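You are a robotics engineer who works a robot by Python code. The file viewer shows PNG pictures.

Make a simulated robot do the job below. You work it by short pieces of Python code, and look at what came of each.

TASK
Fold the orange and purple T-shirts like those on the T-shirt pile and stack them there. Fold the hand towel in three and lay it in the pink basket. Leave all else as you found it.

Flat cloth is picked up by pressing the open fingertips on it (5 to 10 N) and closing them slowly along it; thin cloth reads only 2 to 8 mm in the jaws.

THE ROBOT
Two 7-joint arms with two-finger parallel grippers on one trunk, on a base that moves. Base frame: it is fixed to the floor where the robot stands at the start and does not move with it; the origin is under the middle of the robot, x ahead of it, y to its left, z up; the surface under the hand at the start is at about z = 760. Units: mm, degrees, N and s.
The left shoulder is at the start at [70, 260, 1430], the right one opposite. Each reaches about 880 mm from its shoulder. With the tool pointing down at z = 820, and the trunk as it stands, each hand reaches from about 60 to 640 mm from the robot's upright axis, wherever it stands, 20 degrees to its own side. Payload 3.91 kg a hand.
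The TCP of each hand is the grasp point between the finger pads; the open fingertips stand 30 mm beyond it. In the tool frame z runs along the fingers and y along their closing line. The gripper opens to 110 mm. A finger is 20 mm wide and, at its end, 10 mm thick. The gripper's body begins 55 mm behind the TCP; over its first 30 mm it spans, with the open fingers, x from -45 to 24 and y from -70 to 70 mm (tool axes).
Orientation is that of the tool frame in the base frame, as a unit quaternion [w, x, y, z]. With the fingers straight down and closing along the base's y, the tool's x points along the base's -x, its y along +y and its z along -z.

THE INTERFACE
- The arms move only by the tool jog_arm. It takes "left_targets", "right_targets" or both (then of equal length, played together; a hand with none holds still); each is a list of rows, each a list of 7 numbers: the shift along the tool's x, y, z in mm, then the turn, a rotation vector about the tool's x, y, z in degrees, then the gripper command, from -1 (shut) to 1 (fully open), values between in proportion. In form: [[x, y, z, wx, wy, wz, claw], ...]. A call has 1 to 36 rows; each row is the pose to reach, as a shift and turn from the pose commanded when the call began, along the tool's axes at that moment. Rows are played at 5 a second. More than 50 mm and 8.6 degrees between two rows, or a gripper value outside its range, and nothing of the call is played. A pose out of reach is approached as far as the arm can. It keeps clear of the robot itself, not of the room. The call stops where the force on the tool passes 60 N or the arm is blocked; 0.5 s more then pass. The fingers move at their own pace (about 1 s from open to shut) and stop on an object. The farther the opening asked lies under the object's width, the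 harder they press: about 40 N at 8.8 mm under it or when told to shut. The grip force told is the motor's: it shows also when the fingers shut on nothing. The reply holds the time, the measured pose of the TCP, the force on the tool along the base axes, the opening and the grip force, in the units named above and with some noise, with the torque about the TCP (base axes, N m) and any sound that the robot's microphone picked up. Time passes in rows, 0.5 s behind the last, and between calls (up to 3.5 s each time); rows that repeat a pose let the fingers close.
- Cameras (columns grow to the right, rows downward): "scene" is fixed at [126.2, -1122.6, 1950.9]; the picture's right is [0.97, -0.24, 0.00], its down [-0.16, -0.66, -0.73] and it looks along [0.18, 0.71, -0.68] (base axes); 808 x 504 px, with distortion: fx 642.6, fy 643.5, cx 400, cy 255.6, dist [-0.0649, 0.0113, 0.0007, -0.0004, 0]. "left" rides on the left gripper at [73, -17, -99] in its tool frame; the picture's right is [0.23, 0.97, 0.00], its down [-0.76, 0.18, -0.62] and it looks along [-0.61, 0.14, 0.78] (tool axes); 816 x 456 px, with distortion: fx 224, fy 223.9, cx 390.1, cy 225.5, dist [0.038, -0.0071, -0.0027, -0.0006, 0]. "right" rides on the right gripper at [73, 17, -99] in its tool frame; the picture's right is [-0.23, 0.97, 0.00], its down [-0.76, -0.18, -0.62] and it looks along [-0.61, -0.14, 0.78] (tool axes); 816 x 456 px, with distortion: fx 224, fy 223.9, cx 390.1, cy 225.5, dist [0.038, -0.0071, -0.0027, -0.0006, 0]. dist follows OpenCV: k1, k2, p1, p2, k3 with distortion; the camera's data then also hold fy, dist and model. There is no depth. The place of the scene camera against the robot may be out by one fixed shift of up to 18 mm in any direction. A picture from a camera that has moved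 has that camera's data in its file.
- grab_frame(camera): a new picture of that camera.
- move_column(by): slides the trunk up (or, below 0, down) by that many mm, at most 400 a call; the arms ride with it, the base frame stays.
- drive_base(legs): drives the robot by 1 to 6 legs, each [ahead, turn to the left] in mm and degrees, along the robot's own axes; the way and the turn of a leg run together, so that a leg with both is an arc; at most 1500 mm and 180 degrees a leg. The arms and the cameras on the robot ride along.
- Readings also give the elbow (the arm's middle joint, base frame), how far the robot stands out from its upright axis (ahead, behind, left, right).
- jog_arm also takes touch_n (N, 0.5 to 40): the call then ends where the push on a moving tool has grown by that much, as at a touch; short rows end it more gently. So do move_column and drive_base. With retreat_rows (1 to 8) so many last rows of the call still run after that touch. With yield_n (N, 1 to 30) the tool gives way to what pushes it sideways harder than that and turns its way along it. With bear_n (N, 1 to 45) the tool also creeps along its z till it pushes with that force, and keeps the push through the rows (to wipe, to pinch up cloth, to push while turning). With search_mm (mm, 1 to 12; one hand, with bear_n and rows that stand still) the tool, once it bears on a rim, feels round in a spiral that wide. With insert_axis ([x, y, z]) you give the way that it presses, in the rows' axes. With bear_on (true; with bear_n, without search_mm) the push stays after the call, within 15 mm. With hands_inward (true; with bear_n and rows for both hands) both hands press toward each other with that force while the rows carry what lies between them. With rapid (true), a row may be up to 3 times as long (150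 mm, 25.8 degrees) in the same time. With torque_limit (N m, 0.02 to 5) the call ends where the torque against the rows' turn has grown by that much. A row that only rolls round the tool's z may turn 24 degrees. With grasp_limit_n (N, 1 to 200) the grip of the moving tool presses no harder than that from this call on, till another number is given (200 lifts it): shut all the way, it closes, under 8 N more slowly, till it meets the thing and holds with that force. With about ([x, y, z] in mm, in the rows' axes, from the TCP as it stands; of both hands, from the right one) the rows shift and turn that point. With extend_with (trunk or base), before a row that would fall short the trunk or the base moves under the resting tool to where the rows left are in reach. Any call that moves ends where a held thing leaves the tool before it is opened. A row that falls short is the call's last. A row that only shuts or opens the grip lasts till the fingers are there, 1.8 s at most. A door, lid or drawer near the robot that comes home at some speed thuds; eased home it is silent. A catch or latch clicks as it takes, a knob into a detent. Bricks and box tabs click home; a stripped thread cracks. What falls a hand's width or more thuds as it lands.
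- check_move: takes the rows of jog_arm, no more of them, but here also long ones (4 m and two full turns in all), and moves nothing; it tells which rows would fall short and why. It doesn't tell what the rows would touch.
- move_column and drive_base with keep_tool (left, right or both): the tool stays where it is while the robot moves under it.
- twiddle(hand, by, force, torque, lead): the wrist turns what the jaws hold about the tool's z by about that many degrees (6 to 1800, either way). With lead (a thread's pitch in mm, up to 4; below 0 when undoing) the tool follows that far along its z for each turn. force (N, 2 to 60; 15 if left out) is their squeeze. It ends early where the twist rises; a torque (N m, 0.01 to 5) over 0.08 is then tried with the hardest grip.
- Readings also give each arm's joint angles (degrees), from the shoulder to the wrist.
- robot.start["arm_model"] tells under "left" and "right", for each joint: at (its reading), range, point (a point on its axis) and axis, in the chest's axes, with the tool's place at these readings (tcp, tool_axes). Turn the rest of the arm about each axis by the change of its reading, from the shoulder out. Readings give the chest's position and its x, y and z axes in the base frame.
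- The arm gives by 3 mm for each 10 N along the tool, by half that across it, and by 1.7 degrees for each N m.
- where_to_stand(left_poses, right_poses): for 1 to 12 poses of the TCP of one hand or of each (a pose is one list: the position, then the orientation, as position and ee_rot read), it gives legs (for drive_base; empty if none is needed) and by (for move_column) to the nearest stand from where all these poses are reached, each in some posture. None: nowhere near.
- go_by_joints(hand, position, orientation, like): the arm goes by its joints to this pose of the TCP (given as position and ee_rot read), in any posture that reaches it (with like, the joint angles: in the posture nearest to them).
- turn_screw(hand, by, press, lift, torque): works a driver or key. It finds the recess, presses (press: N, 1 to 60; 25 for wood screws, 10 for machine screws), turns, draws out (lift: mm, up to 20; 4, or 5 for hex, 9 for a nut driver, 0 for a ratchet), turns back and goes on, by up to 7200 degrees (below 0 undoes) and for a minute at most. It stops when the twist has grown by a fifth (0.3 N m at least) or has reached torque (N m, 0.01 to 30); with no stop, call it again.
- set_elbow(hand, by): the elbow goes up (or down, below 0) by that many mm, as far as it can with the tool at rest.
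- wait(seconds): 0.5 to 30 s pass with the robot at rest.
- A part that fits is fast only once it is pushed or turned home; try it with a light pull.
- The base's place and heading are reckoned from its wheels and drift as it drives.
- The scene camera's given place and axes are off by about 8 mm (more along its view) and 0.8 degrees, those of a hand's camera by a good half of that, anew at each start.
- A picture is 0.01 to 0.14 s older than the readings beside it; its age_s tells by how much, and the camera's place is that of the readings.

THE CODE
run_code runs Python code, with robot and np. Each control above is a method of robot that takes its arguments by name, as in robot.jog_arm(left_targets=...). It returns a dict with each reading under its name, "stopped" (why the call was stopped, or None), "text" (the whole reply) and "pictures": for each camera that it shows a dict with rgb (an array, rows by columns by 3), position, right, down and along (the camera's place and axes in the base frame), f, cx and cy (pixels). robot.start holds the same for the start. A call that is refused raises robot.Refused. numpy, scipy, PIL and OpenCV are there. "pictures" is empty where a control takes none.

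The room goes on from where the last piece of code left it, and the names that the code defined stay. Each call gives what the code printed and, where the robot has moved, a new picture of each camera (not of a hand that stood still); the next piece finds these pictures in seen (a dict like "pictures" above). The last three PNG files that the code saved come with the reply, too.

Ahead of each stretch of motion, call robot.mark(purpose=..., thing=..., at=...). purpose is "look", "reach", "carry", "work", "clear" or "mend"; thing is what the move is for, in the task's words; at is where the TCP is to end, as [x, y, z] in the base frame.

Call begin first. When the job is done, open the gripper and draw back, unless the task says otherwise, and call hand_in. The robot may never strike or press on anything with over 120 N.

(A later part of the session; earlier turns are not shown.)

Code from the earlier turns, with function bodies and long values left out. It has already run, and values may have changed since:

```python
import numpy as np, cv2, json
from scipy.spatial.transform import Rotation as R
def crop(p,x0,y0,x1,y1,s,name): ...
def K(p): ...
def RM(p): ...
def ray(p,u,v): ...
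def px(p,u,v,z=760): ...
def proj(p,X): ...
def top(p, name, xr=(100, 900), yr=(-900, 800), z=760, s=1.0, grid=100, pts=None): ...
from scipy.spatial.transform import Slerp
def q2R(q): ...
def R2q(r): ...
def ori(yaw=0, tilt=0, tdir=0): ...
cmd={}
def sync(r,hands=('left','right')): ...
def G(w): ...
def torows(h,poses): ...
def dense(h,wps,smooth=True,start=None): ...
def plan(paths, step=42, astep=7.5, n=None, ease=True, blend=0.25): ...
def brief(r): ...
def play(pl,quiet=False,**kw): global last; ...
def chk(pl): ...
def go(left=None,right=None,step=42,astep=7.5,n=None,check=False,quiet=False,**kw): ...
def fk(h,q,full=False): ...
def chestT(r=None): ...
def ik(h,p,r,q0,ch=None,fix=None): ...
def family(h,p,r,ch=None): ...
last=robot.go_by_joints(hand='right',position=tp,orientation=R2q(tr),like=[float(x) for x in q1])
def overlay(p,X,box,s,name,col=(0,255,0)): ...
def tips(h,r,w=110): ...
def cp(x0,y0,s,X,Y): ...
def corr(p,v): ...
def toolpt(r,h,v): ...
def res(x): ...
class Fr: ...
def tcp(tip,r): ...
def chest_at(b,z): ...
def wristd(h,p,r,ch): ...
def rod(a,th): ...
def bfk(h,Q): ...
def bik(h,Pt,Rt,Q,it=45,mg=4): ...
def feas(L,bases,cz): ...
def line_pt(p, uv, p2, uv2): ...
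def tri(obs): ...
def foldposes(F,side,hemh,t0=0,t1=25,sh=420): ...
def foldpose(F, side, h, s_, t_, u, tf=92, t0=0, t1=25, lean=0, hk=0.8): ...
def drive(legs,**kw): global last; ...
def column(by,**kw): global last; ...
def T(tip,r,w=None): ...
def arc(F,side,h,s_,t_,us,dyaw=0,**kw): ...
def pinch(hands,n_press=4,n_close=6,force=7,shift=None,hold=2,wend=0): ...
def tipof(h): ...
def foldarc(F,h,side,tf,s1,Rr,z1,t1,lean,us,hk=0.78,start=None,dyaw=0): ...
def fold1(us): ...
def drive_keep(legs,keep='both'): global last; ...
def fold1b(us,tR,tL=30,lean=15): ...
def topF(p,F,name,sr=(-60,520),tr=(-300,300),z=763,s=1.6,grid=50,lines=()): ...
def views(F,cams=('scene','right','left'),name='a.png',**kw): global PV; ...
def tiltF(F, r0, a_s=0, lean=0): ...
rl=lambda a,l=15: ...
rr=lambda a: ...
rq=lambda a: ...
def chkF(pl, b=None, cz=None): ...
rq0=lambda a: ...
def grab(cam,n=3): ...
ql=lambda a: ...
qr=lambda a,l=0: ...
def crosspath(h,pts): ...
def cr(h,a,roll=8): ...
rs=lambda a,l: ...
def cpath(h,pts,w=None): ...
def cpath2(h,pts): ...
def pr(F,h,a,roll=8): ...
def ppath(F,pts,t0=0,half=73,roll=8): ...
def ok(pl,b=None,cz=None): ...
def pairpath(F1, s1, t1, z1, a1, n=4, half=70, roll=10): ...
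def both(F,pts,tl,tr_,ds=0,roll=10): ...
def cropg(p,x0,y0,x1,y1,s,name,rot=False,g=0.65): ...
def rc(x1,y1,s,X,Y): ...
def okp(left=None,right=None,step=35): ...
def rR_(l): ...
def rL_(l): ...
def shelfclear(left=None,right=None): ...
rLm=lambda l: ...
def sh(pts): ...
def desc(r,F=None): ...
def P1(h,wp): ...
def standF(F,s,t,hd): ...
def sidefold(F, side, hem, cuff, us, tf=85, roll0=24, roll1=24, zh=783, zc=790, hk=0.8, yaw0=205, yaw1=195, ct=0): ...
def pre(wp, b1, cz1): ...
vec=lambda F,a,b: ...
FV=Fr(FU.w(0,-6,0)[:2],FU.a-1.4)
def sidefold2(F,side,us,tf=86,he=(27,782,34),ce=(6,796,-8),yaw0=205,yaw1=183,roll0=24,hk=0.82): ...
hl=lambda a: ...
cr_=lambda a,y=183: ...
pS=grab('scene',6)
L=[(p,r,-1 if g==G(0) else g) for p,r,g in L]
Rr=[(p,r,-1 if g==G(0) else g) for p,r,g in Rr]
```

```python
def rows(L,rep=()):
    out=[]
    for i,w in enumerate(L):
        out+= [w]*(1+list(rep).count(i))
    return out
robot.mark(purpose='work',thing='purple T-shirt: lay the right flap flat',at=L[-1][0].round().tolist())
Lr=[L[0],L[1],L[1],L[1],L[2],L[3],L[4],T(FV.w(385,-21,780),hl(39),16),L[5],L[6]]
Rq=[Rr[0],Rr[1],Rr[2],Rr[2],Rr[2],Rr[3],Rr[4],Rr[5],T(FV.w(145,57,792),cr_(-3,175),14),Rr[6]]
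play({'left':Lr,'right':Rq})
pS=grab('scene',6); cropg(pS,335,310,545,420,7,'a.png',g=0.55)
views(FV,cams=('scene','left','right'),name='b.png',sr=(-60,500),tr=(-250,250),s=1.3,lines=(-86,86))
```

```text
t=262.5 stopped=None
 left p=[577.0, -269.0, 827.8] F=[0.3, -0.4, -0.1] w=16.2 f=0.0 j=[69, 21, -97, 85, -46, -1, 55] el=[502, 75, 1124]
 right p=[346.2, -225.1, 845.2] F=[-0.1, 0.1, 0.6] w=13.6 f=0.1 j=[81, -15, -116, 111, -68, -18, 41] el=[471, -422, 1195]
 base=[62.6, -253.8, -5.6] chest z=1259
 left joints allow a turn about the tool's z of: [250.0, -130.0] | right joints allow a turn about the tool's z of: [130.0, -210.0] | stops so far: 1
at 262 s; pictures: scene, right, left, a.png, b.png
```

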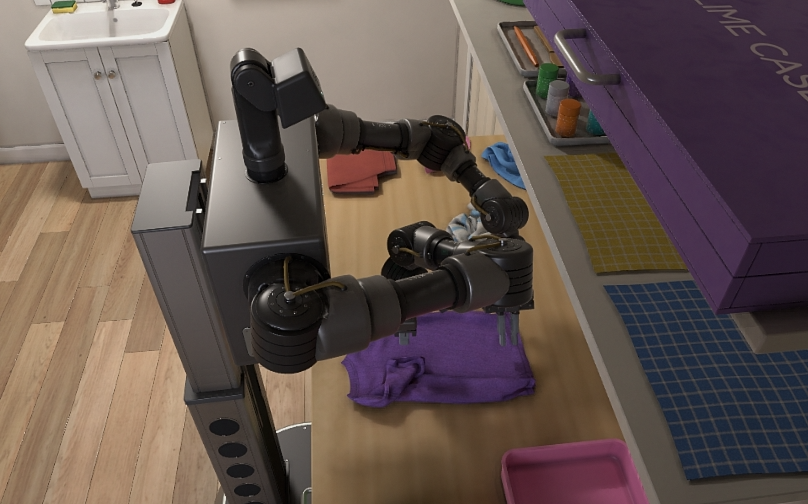

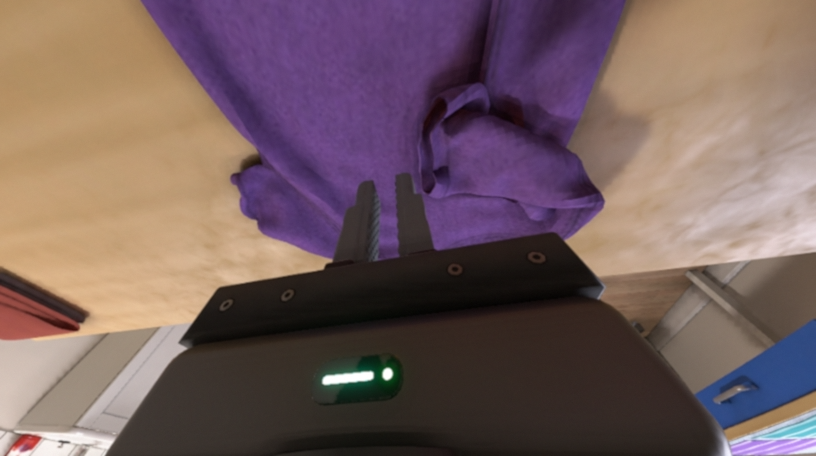

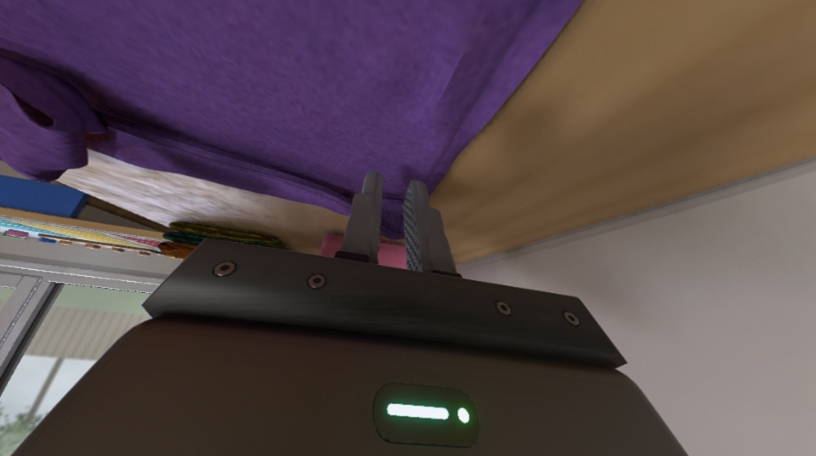

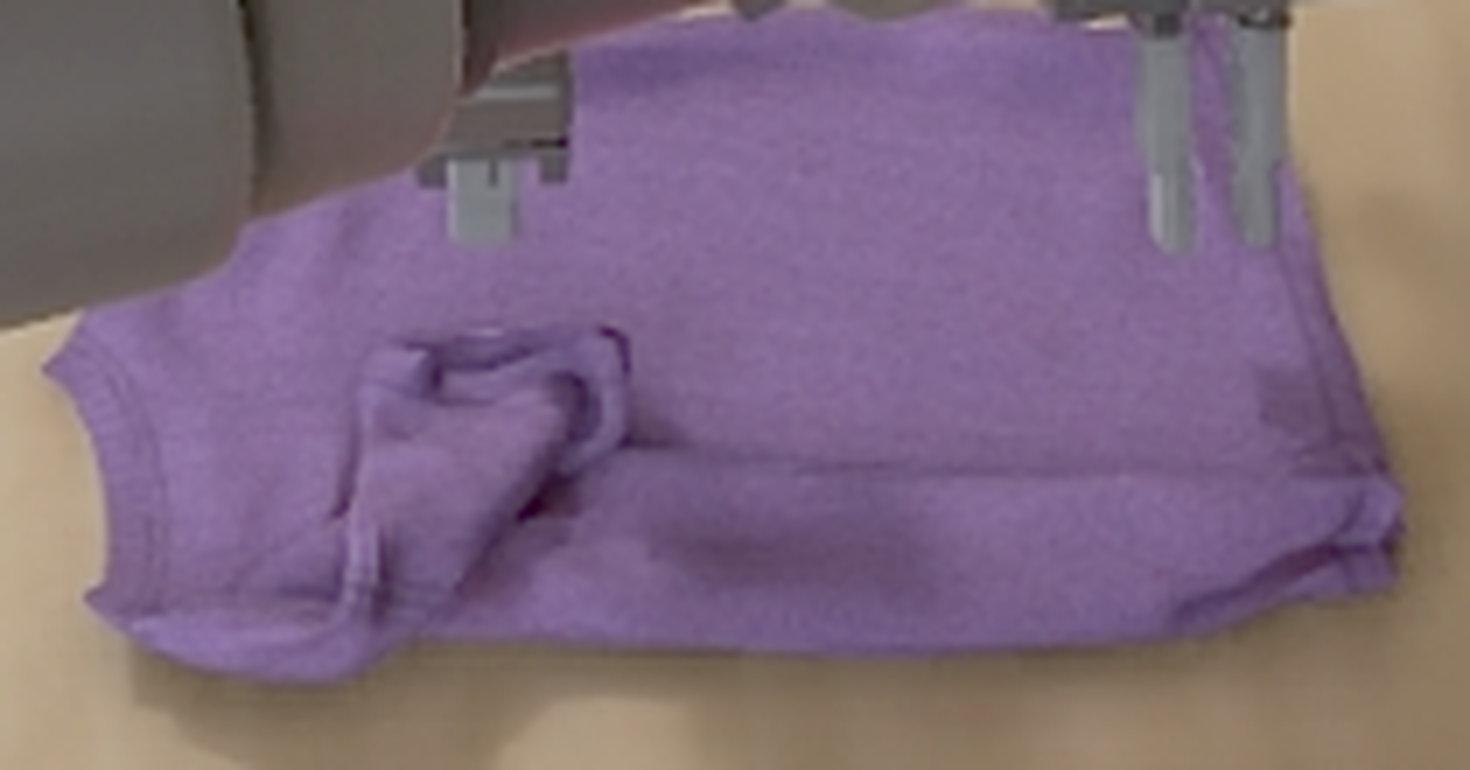

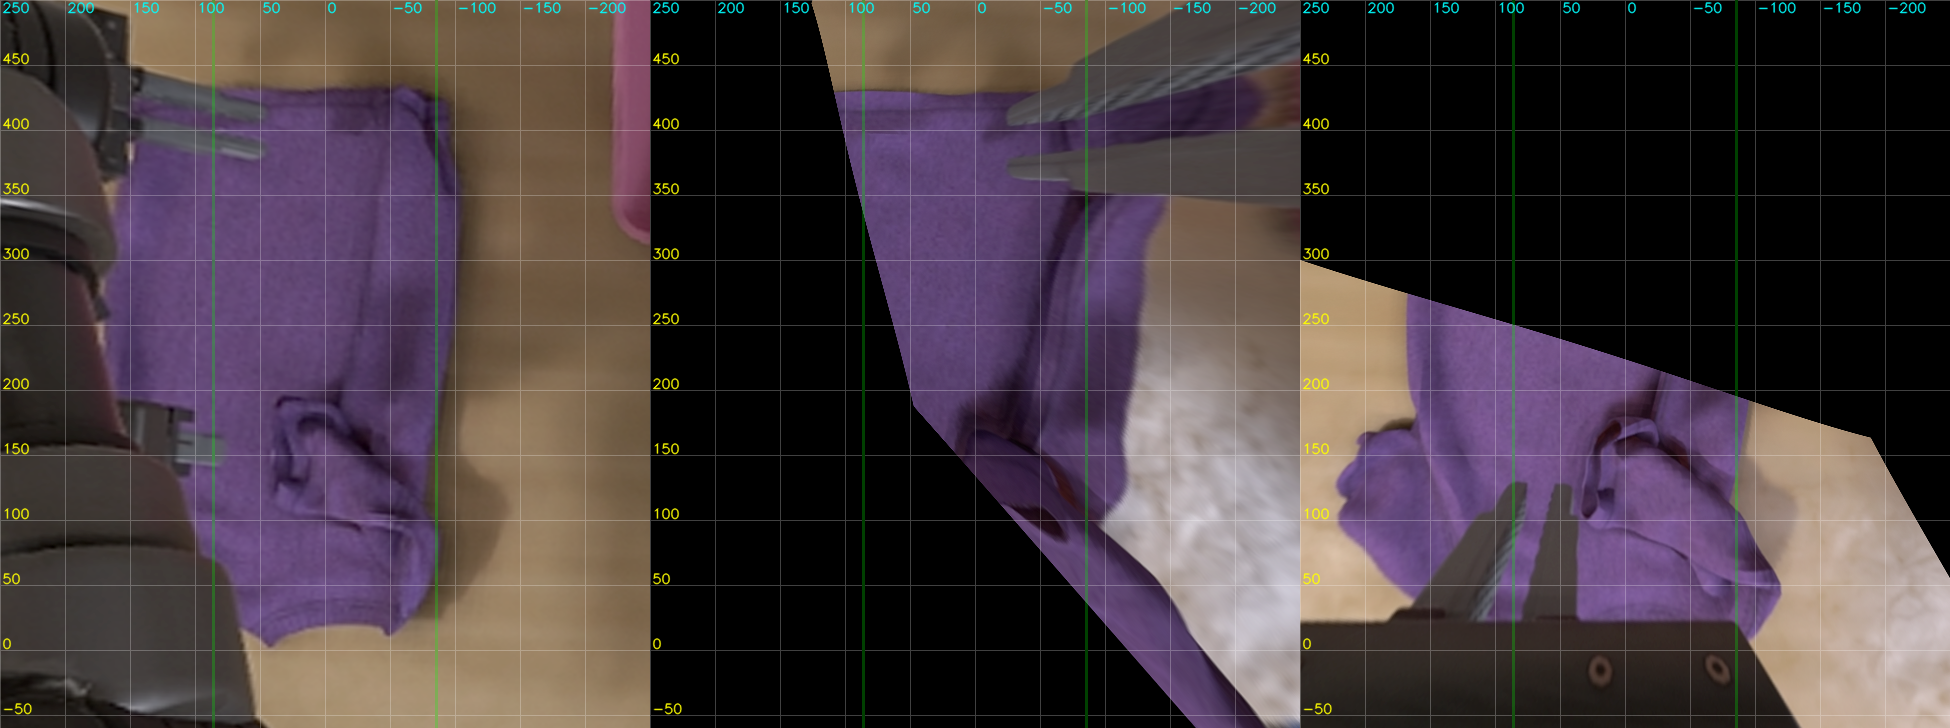

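```python
b0=last['robot x, y, heading']; print(FV.l(np.r_[b0[:2],0]),b0[2]-FV.a)
for dh in (0,6,10,14):
    b=(b0[0],b0[1],b0[2]+dh); out=[]
    for nm,h,tip,r in [
      ('T15','right',FV.w(392,152,764),tiltF(FV,ori(FV.a),0,15)),
      ('T25','right',FV.w(392,152,764),tiltF(FV,ori(FV.a),0,25)),
      ('T25b','right',FV.w(392,152,764),tiltF(FV,ori(FV.a+180),0,25)),
      ('D25','right',FV.w(398,152,764),ori(FV.a+155,25,FV.a+25)),
      ('D25r','right',FV.w(398,152,764),ori(FV.a+205,25,FV.a+25)),
      ('cuff','left',FV.w(135,205,764),ori(FV.a-205)),
      ('e-20','left',FV.w(135,-20,785),tiltF(FV,ori(FV.a-178),5,0)),
      ('e-50','left',FV.w(135,-50,785),tiltF(FV,ori(FV.a-178),0,0)),
      ('e-50t','left',FV.w(135,-50,785),tiltF(FV,ori(FV.a-178),-12,0)),
      ]:
        oth='left' if h=='right' else 'right'
        park=T(FV.w(135,205,800),ori(FV.a-205),30) if h=='right' else T(FV.w(392,10,800),tiltF(FV,ori(FV.a+180),0,25),30)
        out.append(nm+':'+ok({h:[T(tip,r,30)],oth:[park]},b,None))
    print(dh,' '.join(out))
```

```text
[-130.9544317   -14.82267847] 1.8000000000000007
0 T15:L:1 R:1 T25:L:1 R:1 T25b:L:1 R:1 D25:ok D25r:ok cuff:ok e-20:L:1 R:1 e-50:L:1 R:1 e-50t:ok
6 T15:L:1 R:1 T25:L:1 R:1 T25b:L:1 R:1 D25:R:1 D25r:L:1 R:1 cuff:ok e-20:L:1 R:1 e-50:L:1 R:1 e-50t:L:1 R:1
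10 T15:L:1 R:1 T25:L:1 R:1 T25b:L:1 R:1 D25:ok D25r:R:1 cuff:ok e-20:L:1 R:1 e-50:L:1 R:1 e-50t:L:1 R:1
14 T15:L:1 R:1 T25:L:1 R:1 T25b:L:1 R:1 D25:ok D25r:ok cuff:ok e-20:L:1 R:1 e-50:L:1 R:1 e-50t:L:1 R:1
at 262 s; pictures: scene
```

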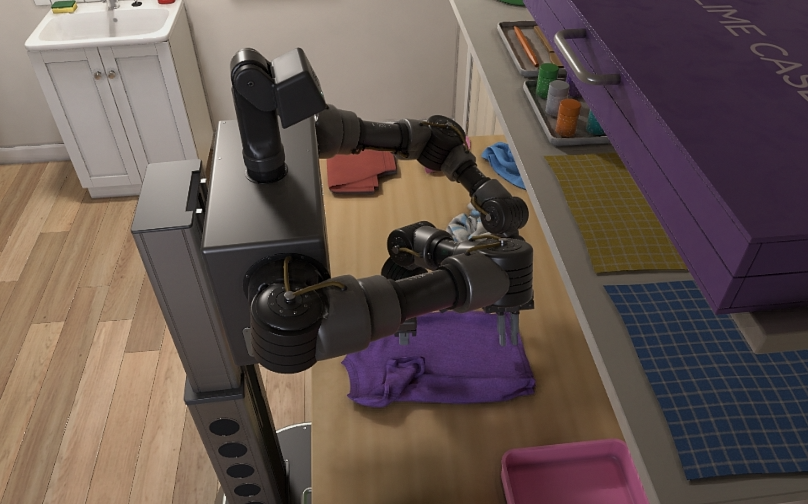

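```python
def leftfold(rH0,rH1,hem=(392,152),cuff=(135,205),he=(25,785),ce=(-15,790),ct=5,n=4,tf=86):
    L=[T(FV.w(330,130,860),ori(FV.a-130),30),T(FV.w(200,205,850),ori(FV.a-190),30),T(FV.w(*cuff,790),ori(FV.a-205),30),T(FV.w(*cuff,764),ori(FV.a-205),30)]
    sl=Slerp([0,1],R.concatenate([cmd['right'][1],rH0]))
    Rr=[T(FV.w(150,-20,850),sl(0.1),30),T(FV.w(280,-20,860),sl(0.5),30),T(FV.w(hem[0],100,830),sl(1),30),T(FV.w(*hem,764),rH0,30)]
    s2=Slerp([0,1],R.concatenate([rH0,rH1]))
    for u in np.linspace(0,1,n+1)[1:]:
        th=np.pi*u
        Rr.append(T(FV.w(hem[0],(hem[1]+he[0])/2+(hem[1]-he[0])/2*np.cos(th),764+0.8*(hem[1]-tf)*np.sin(th)+(he[1]-764)*u),s2(u),30))
        L.append(T(FV.w(cuff[0],(cuff[1]+ce[0])/2+(cuff[1]-ce[0])/2*np.cos(th),764+0.8*(cuff[1]-tf)*np.sin(th)+(ce[1]-764)*u),tiltF(FV,ori(FV.a-205+27*u),ct*u,0),30))
    return {'left':L,'right':Rr}
for dh in (0,6,10,14):
    b=(b0[0],b0[1],b0[2]+dh); out=[]
    for nm,r0_,r1_ in [('T25',tiltF(FV,ori(FV.a+180),0,25),tiltF(FV,ori(FV.a+180),30,15)),('D155',ori(FV.a+155,25,FV.a+25),tiltF(FV,ori(FV.a+170),30,15)),('D205',ori(FV.a+205,25,FV.a+25),tiltF(FV,ori(FV.a+190),30,15))]:
        out.append(nm+' '+ok(leftfold(r0_,r1_),b,None))
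    print(dh,' | '.join(out))
```

```text
0 T25 R:4 | D155 ok | D205 ok
6 T25 ok | D155 ok | D205 ok
10 T25 ok | D155 ok | D205 ok
14 T25 ok | D155 ok | D205 ok
at 262 s; pictures: scene
```

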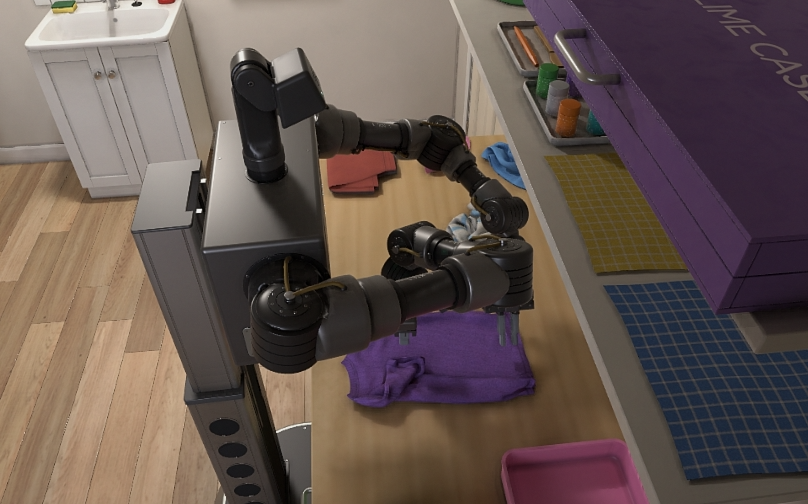

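```python
for y,l in [(180,30),(180,35),(187,27),(192,25)]:
    for hem in [(392,152),(385,160)]:
        print(y,l,hem,ok(leftfold(ori(FV.a+y,l,FV.a+y-180),tiltF(FV,ori(FV.a+180),30,15),hem=hem),None,None))
cropg(PV['right'],200,120,330,270,7,'a.png',g=0.55)
```

```text
180 30 (392, 152) R:4
180 30 (385, 160) R:4
180 35 (392, 152) R:4
180 35 (385, 160) R:4
187 27 (392, 152) ok
187 27 (385, 160) R:4
192 25 (392, 152) ok
192 25 (385, 160) ok
at 262 s; pictures: scene, a.png
```

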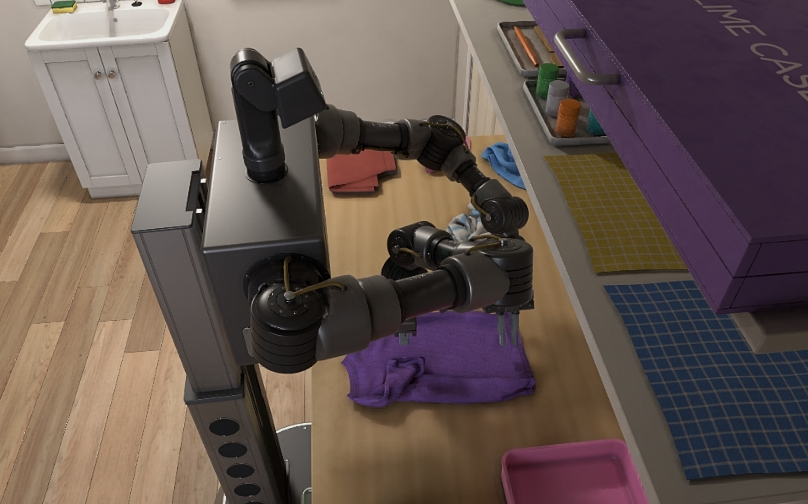

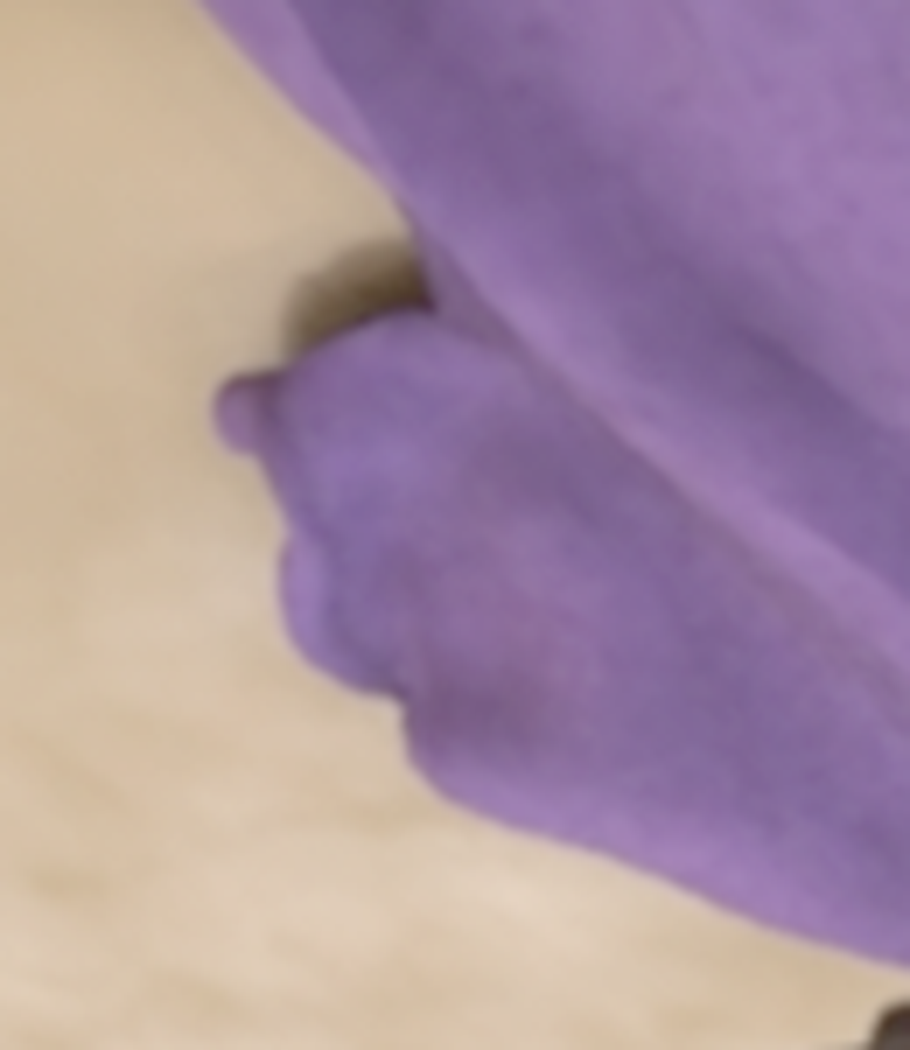

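```python
rH2=ori(FV.a+192,25,FV.a+12)
sl=Slerp([0,1],R.concatenate([cmd['right'][1],rH2]))
L=[T(FV.w(370,90,845),tiltF(FV,ori(FV.a-115),-20,0),24),T(FV.w(290,180,865),ori(FV.a-160),30),T(FV.w(185,208,850),ori(FV.a-195),30),T(FV.w(135,208,825),ori(FV.a-205),30)]
Rr=[T(FV.w(170,20,845),sl(0.1),20),T(FV.w(260,10,855),sl(0.5),28),T(FV.w(345,80,850),sl(0.9),28),T(FV.w(375,140,825),rH2,28)]
print(okp(L,Rr),shelfclear(L,Rr))
```

```text
ok {'left': 79, 'right': 71}
at 262 s; pictures: scene
```

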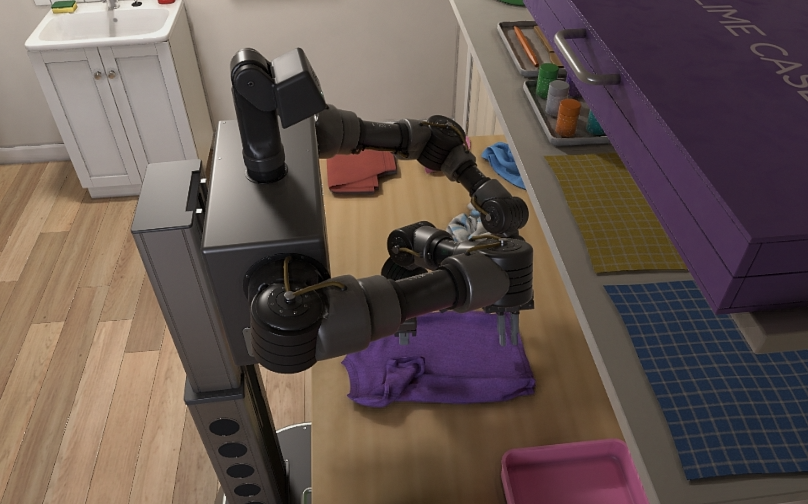

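```python
robot.mark(purpose='reach',thing='purple T-shirt left cuff and hem corner',at=Rr[-1][0].round().tolist())
go(L,Rr,step=42,astep=8.2)
views(FV,cams=('scene','left','right'),name='a.png',sr=(-60,500),tr=(-200,300),s=1.3,lines=(-86,86))
cropg(PV['right'],250,0,560,250,4,'b.png',g=0.55); cropg(PV['left'],300,20,560,250,4,'c.png',g=0.5)
```

```text
t=266.4 stopped=None
 left p=[354.1, -65.4, 858.3] F=[-0.1, -1.0, 1.1] w=30.0 f=0.0 j=[82, 24, -124, 142, -71, -34, -2] el=[514, 96, 1188]
 right p=[573.0, -170.3, 858.0] F=[-0.8, 0.3, 0.0] w=27.6 f=0.1 j=[81, -20, -113, 72, -66, -27, -8] el=[458, -397, 1193]
 base=[62.6, -253.8, -5.6] chest z=1260
 left joints allow a turn about the tool's z of: [170.0, -180.0] | right joints allow a turn about the tool's z of: [220.0, -170.0] | stops so far: 1
at 266 s; pictures: scene, right, left, a.png, b.png, c.png
```

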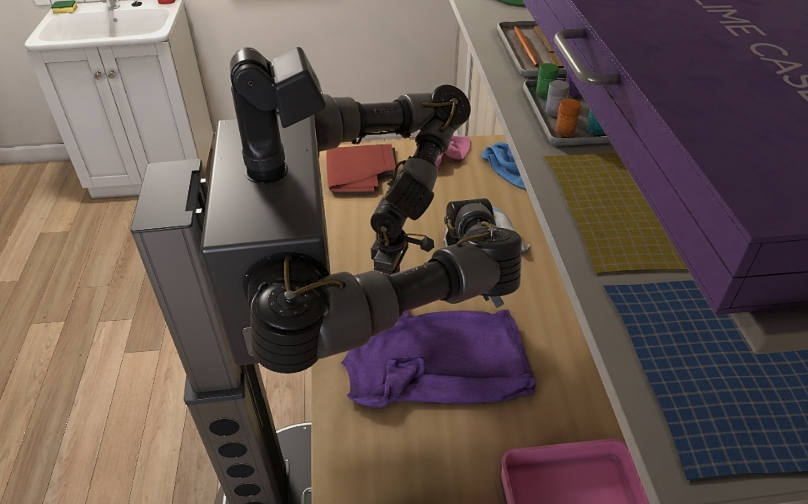

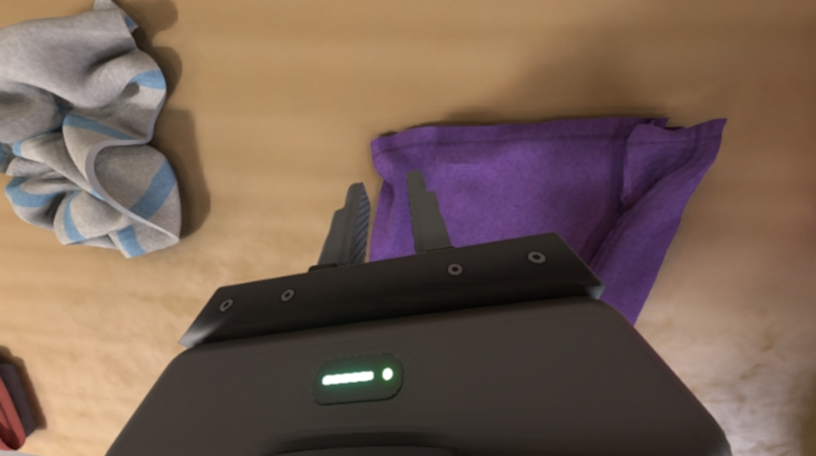

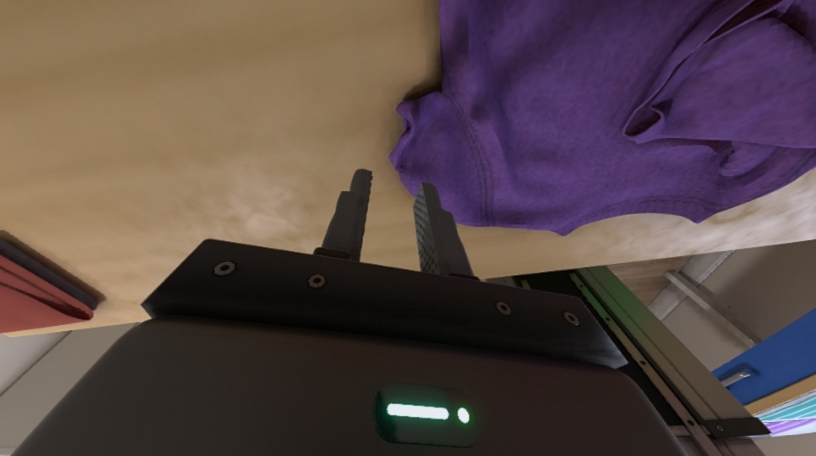

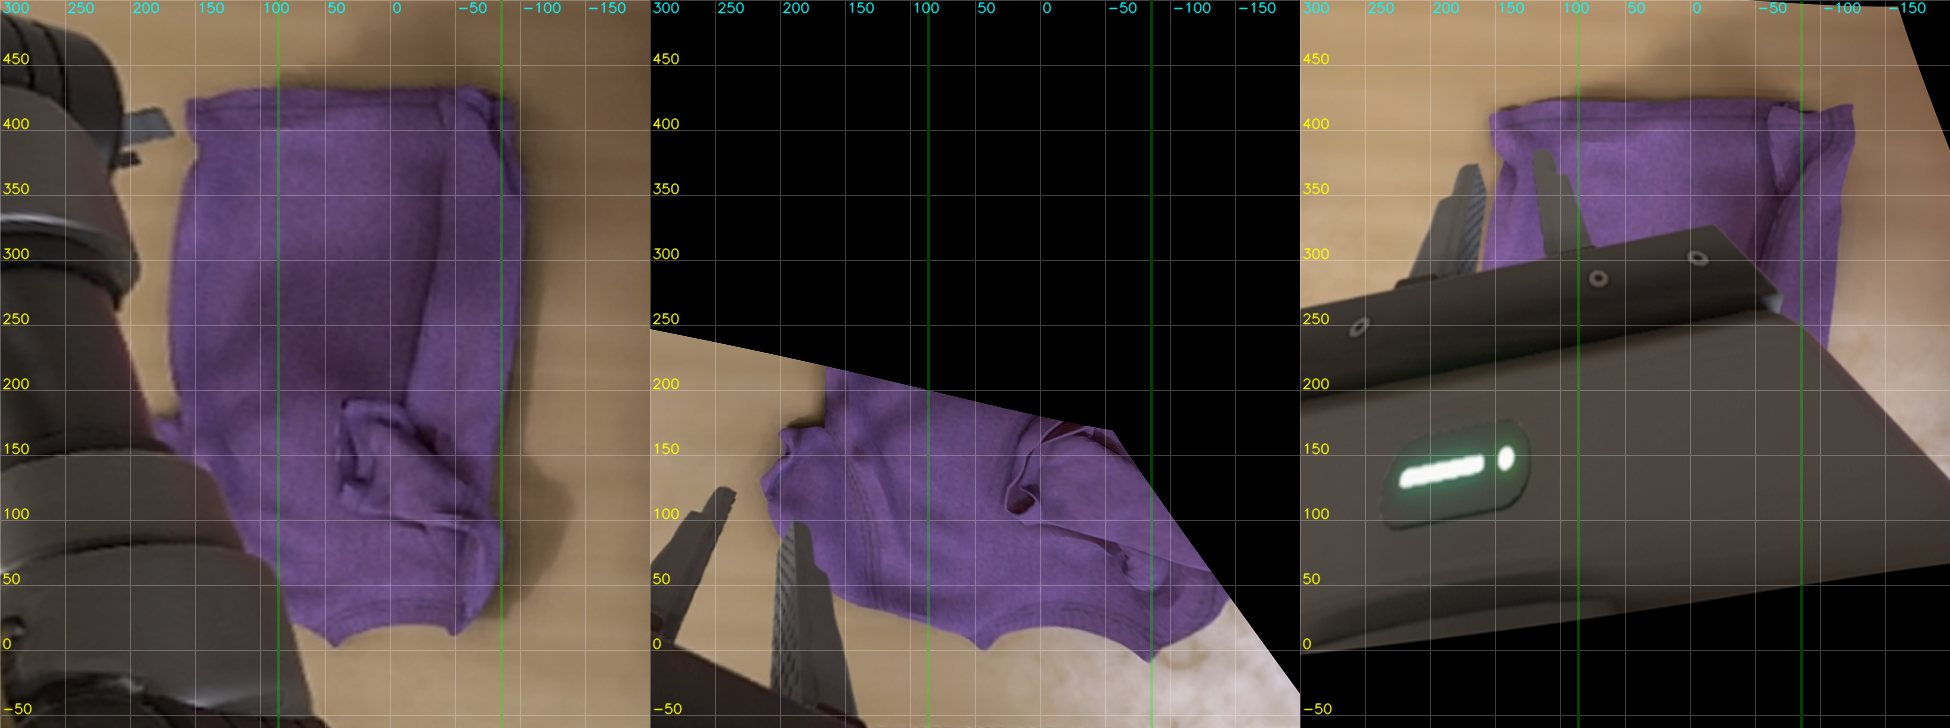

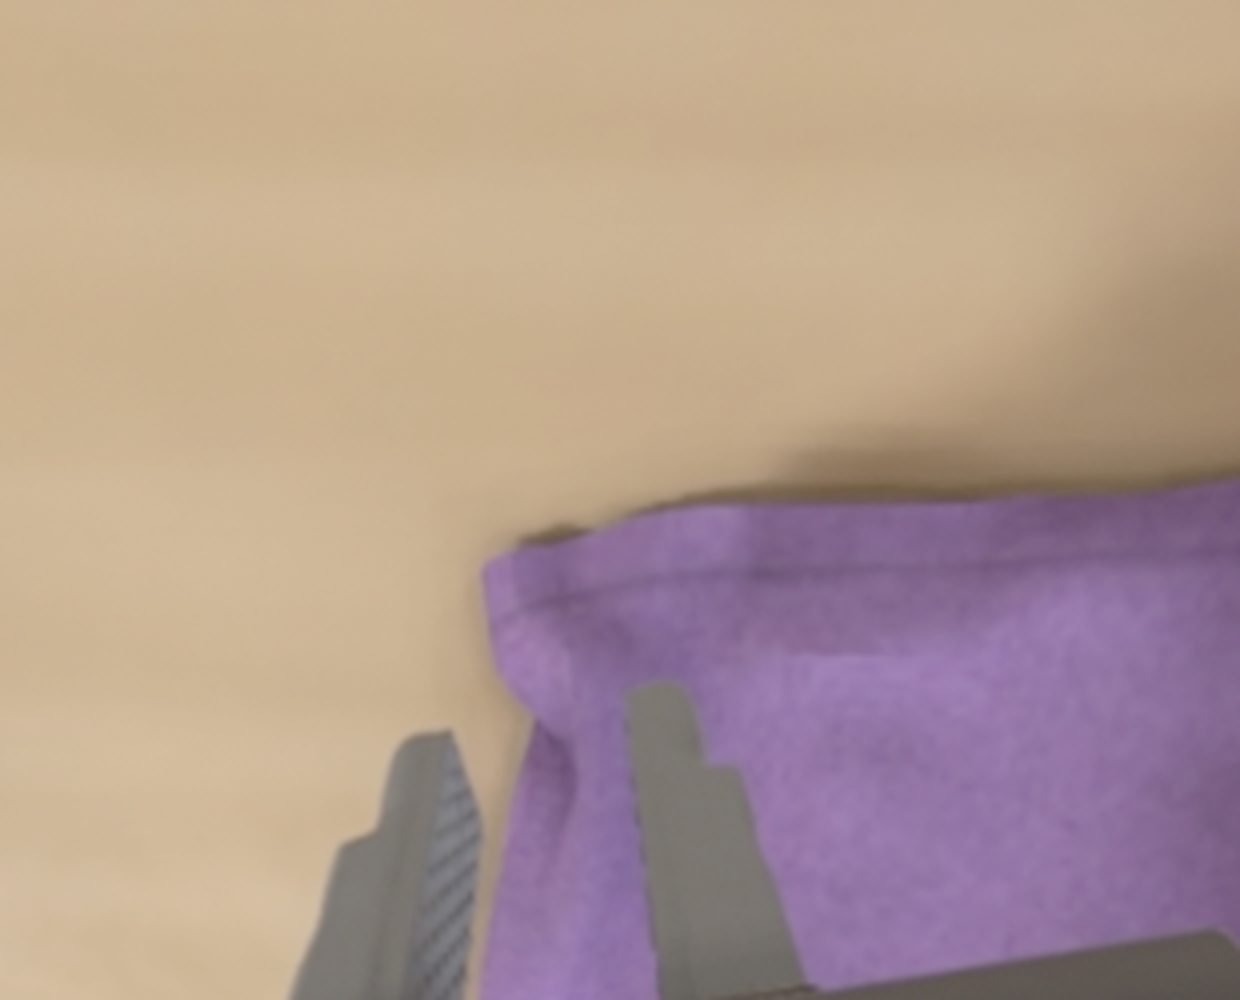

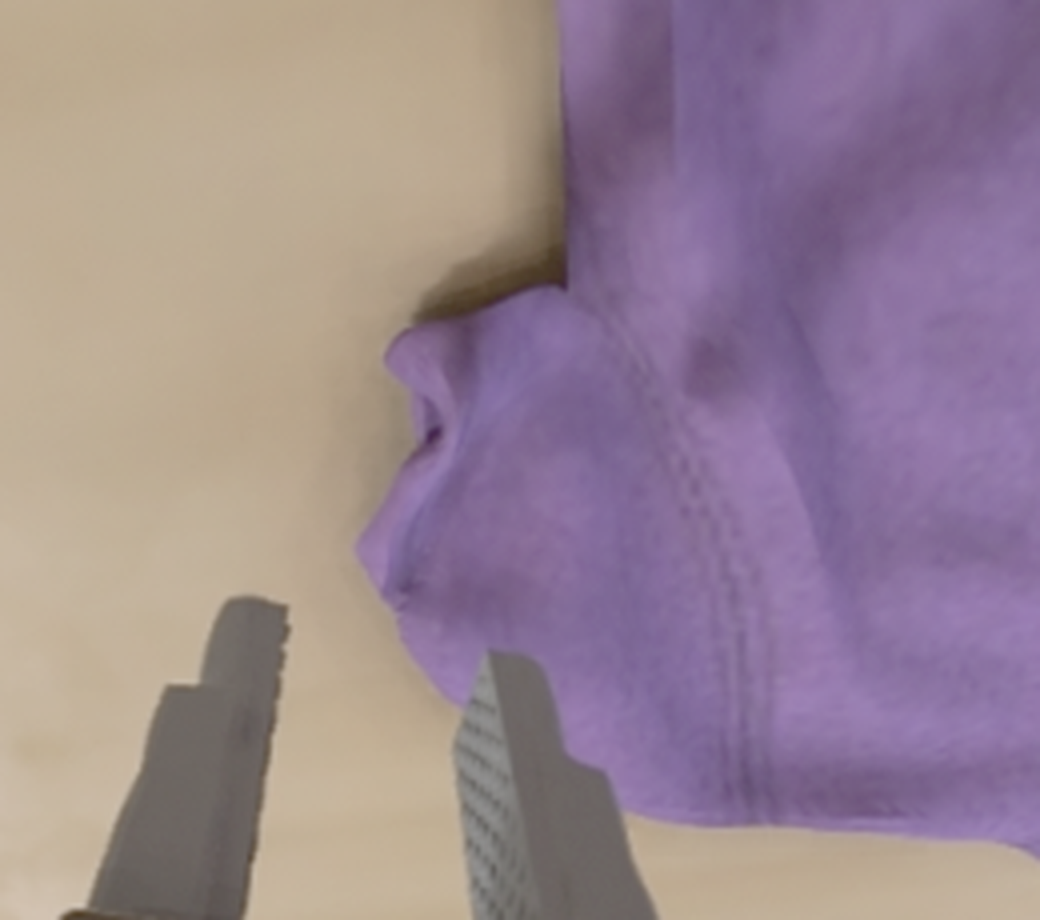

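```python
rA=ori(FV.a-205)
L=[T(FV.w(130,206,790),rA,30),T(FV.w(127,204,768),rA,30)]
Rr=[T(FV.w(396,144,792),rH2,28),T(FV.w(403,144,771),rH2,28)]
print(okp(L,Rr))
robot.mark(purpose='reach',thing='purple T-shirt left cuff and hem corner',at=Rr[-1][0].round().tolist())
go(L,Rr,step=24)
pinch(['left','right'],n_press=3,n_close=5,force=7,shift={'left':vec(FV,-0.42,-0.91)*11,'right':vec(FV,0.2,-0.98)*10})
print(FV.l(tipof('left')),FV.l(tipof('right')),tipof('left')[2],tipof('right')[2])
```

```text
ok
t=267.7 stopped=None
 left p=[346.9, -69.5, 798.9] F=[0.4, -0.4, 1.1] w=30.0 f=0.0 j=[72, 25, -124, 133, -68, -40, -13] el=[498, 106, 1133]
 right p=[597.2, -165.5, 795.3] F=[-0.9, 0.0, -0.7] w=27.6 f=0.1 j=[71, -21, -112, 55, -58, -30, -25] el=[440, -384, 1133]
 base=[62.6, -253.8, -5.6] chest z=1260
 left joints allow a turn about the tool's z of: [160.0, -180.0] | right joints allow a turn about the tool's z of: [200.0, -150.0] | stops so far: 1
t=270.0 stopped=None
 left p=[340.4, -78.2, 794.3] F=[0.6, 1.6, 6.8] w=2.6 f=39.7 j=[71, 23, -124, 132, -69, -41, -10] el=[497, 90, 1130]
 right p=[600.9, -173.6, 793.9] F=[-1.2, 1.6, 7.6] w=2.6 f=39.7 j=[71, -20, -112, 56, -56, -30, -25] el=[442, -396, 1135]
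 base=[62.6, -253.8, -5.6] chest z=1260
 left joints allow a turn about the tool's z of: [160.0, -180.0] | right joints allow a turn about the tool's z of: [210.0, -150.0] | stops so far: 1
[121.91531045 195.09419438] [404.93423933 136.67603672] 764.3 766.7107663889004
at 270 s; pictures: scene, right, left
```

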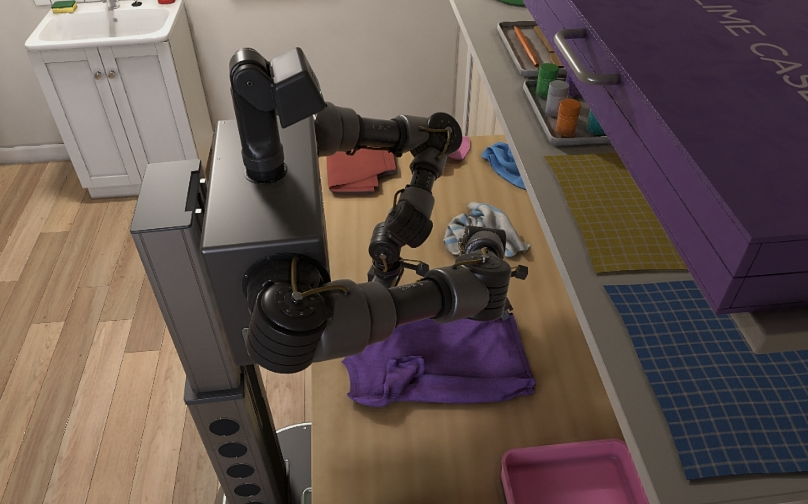

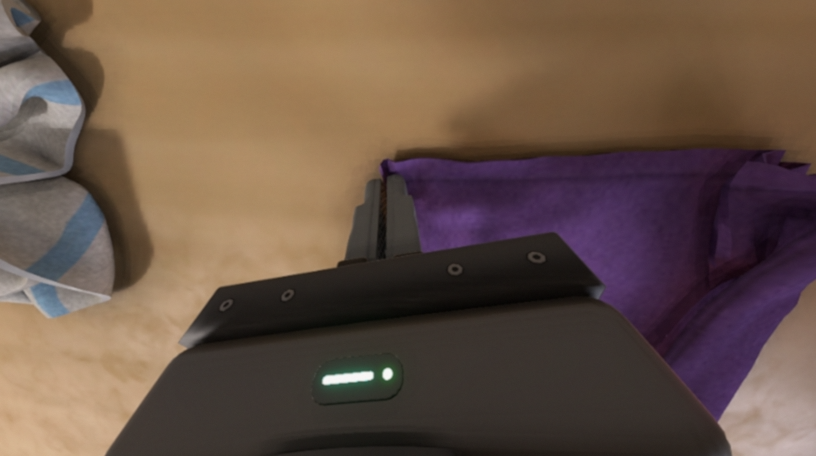

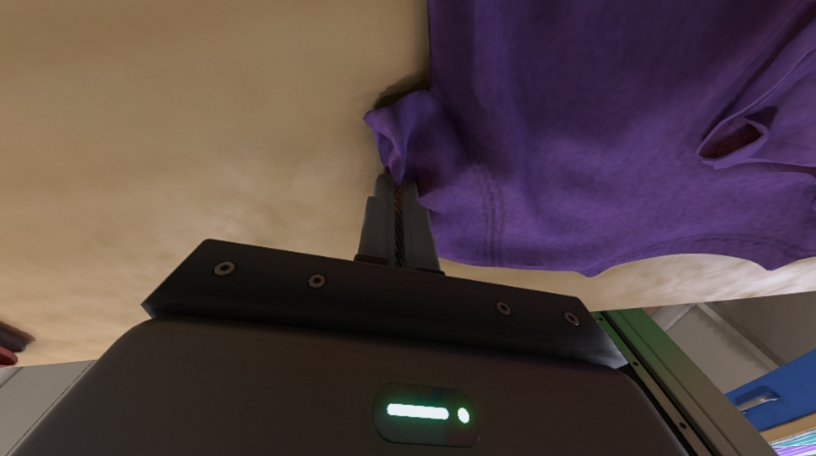

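```python
h0=tipof('right'); c0=tipof('left'); sh_,th_=FV.l(h0); sc_,tc_=FV.l(c0)
rE=tiltF(FV,ori(FV.a+180),36,15); s2=Slerp([0,1],R.concatenate([cmd['right'][1],rE]))
L=[];Rr=[]
for u in np.linspace(0,1,9)[1:]:
    th=np.pi*u
    Rr.append(T(FV.w(sh_+2*u,(th_+34)/2+(th_-34)/2*np.cos(th),h0[2]+0.8*(th_-77)*np.sin(th)+(786-h0[2])*u),s2(u)))
    L.append(T(FV.w(sc_-14*min(1,u*1.6),(tc_-8)/2+(tc_+8)/2*np.cos(th),c0[2]+0.80*(tc_-85)*np.sin(th)+(812-c0[2])*u),tiltF(FV,ori(FV.a-205+35*u),8*u,0)))
print(okp(L,Rr),shelfclear(L,Rr))
print([np.r_[FV.l(p+r.apply([0,0,30])),(p+r.apply([0,0,30]))[2]].round().tolist() for p,r,g in L])
```

```text
ok {'left': 80, 'right': 161}
[[119.0, 187.0, 804.0], [116.0, 165.0, 839.0], [114.0, 132.0, 864.0], [111.0, 94.0, 876.0], [108.0, 55.0, 875.0], [108.0, 22.0, 862.0], [108.0, -0.0, 840.0], [108.0, -8.0, 812.0]]
at 270 s; pictures: scene
```

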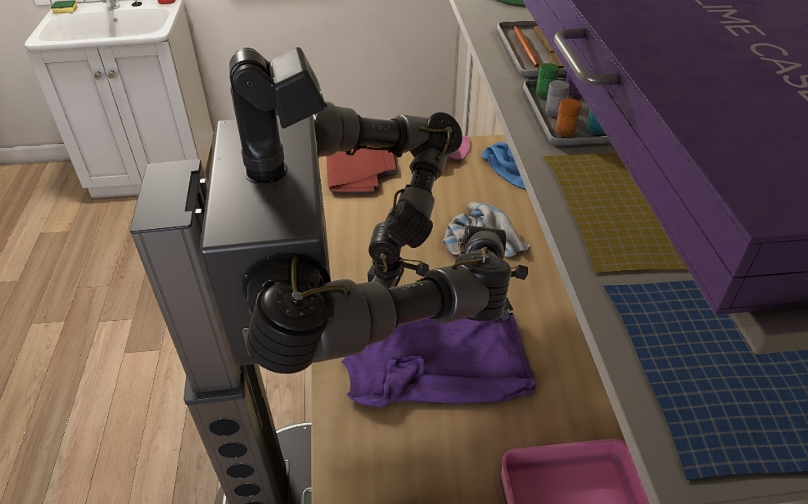

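```python
robot.mark(purpose='work',thing='purple T-shirt: fold the left side in',at=L[-1][0].round().tolist())
go(L,Rr,step=24)
pS=grab('scene',6); cropg(pS,335,300,545,420,7,'a.png',g=0.55)
views(FV,cams=('scene','left','right'),name='b.png',sr=(-60,500),tr=(-200,200),s=1.5,lines=(-86,86))
```

```text
t=273.2 stopped=None
 left p=[300.3, -282.5, 840.8] F=[-0.3, 0.1, 0.2] w=2.3 f=39.5 j=[83, -22, -122, 116, -72, -13, 56] el=[472, -198, 1199]
 right p=[592.4, -293.3, 804.7] F=[0.1, -0.1, 0.1] w=2.5 f=40.2 j=[66, 18, -104, 86, -27, -15, -40] el=[430, -641, 1105]
 base=[62.6, -253.8, -5.6] chest z=1260
 left joints allow a turn about the tool's z of: [220.0, -110.0] | right joints allow a turn about the tool's z of: [270.0, -160.0] | stops so far: 1
at 273 s; pictures: scene, right, left, a.png, b.png
```

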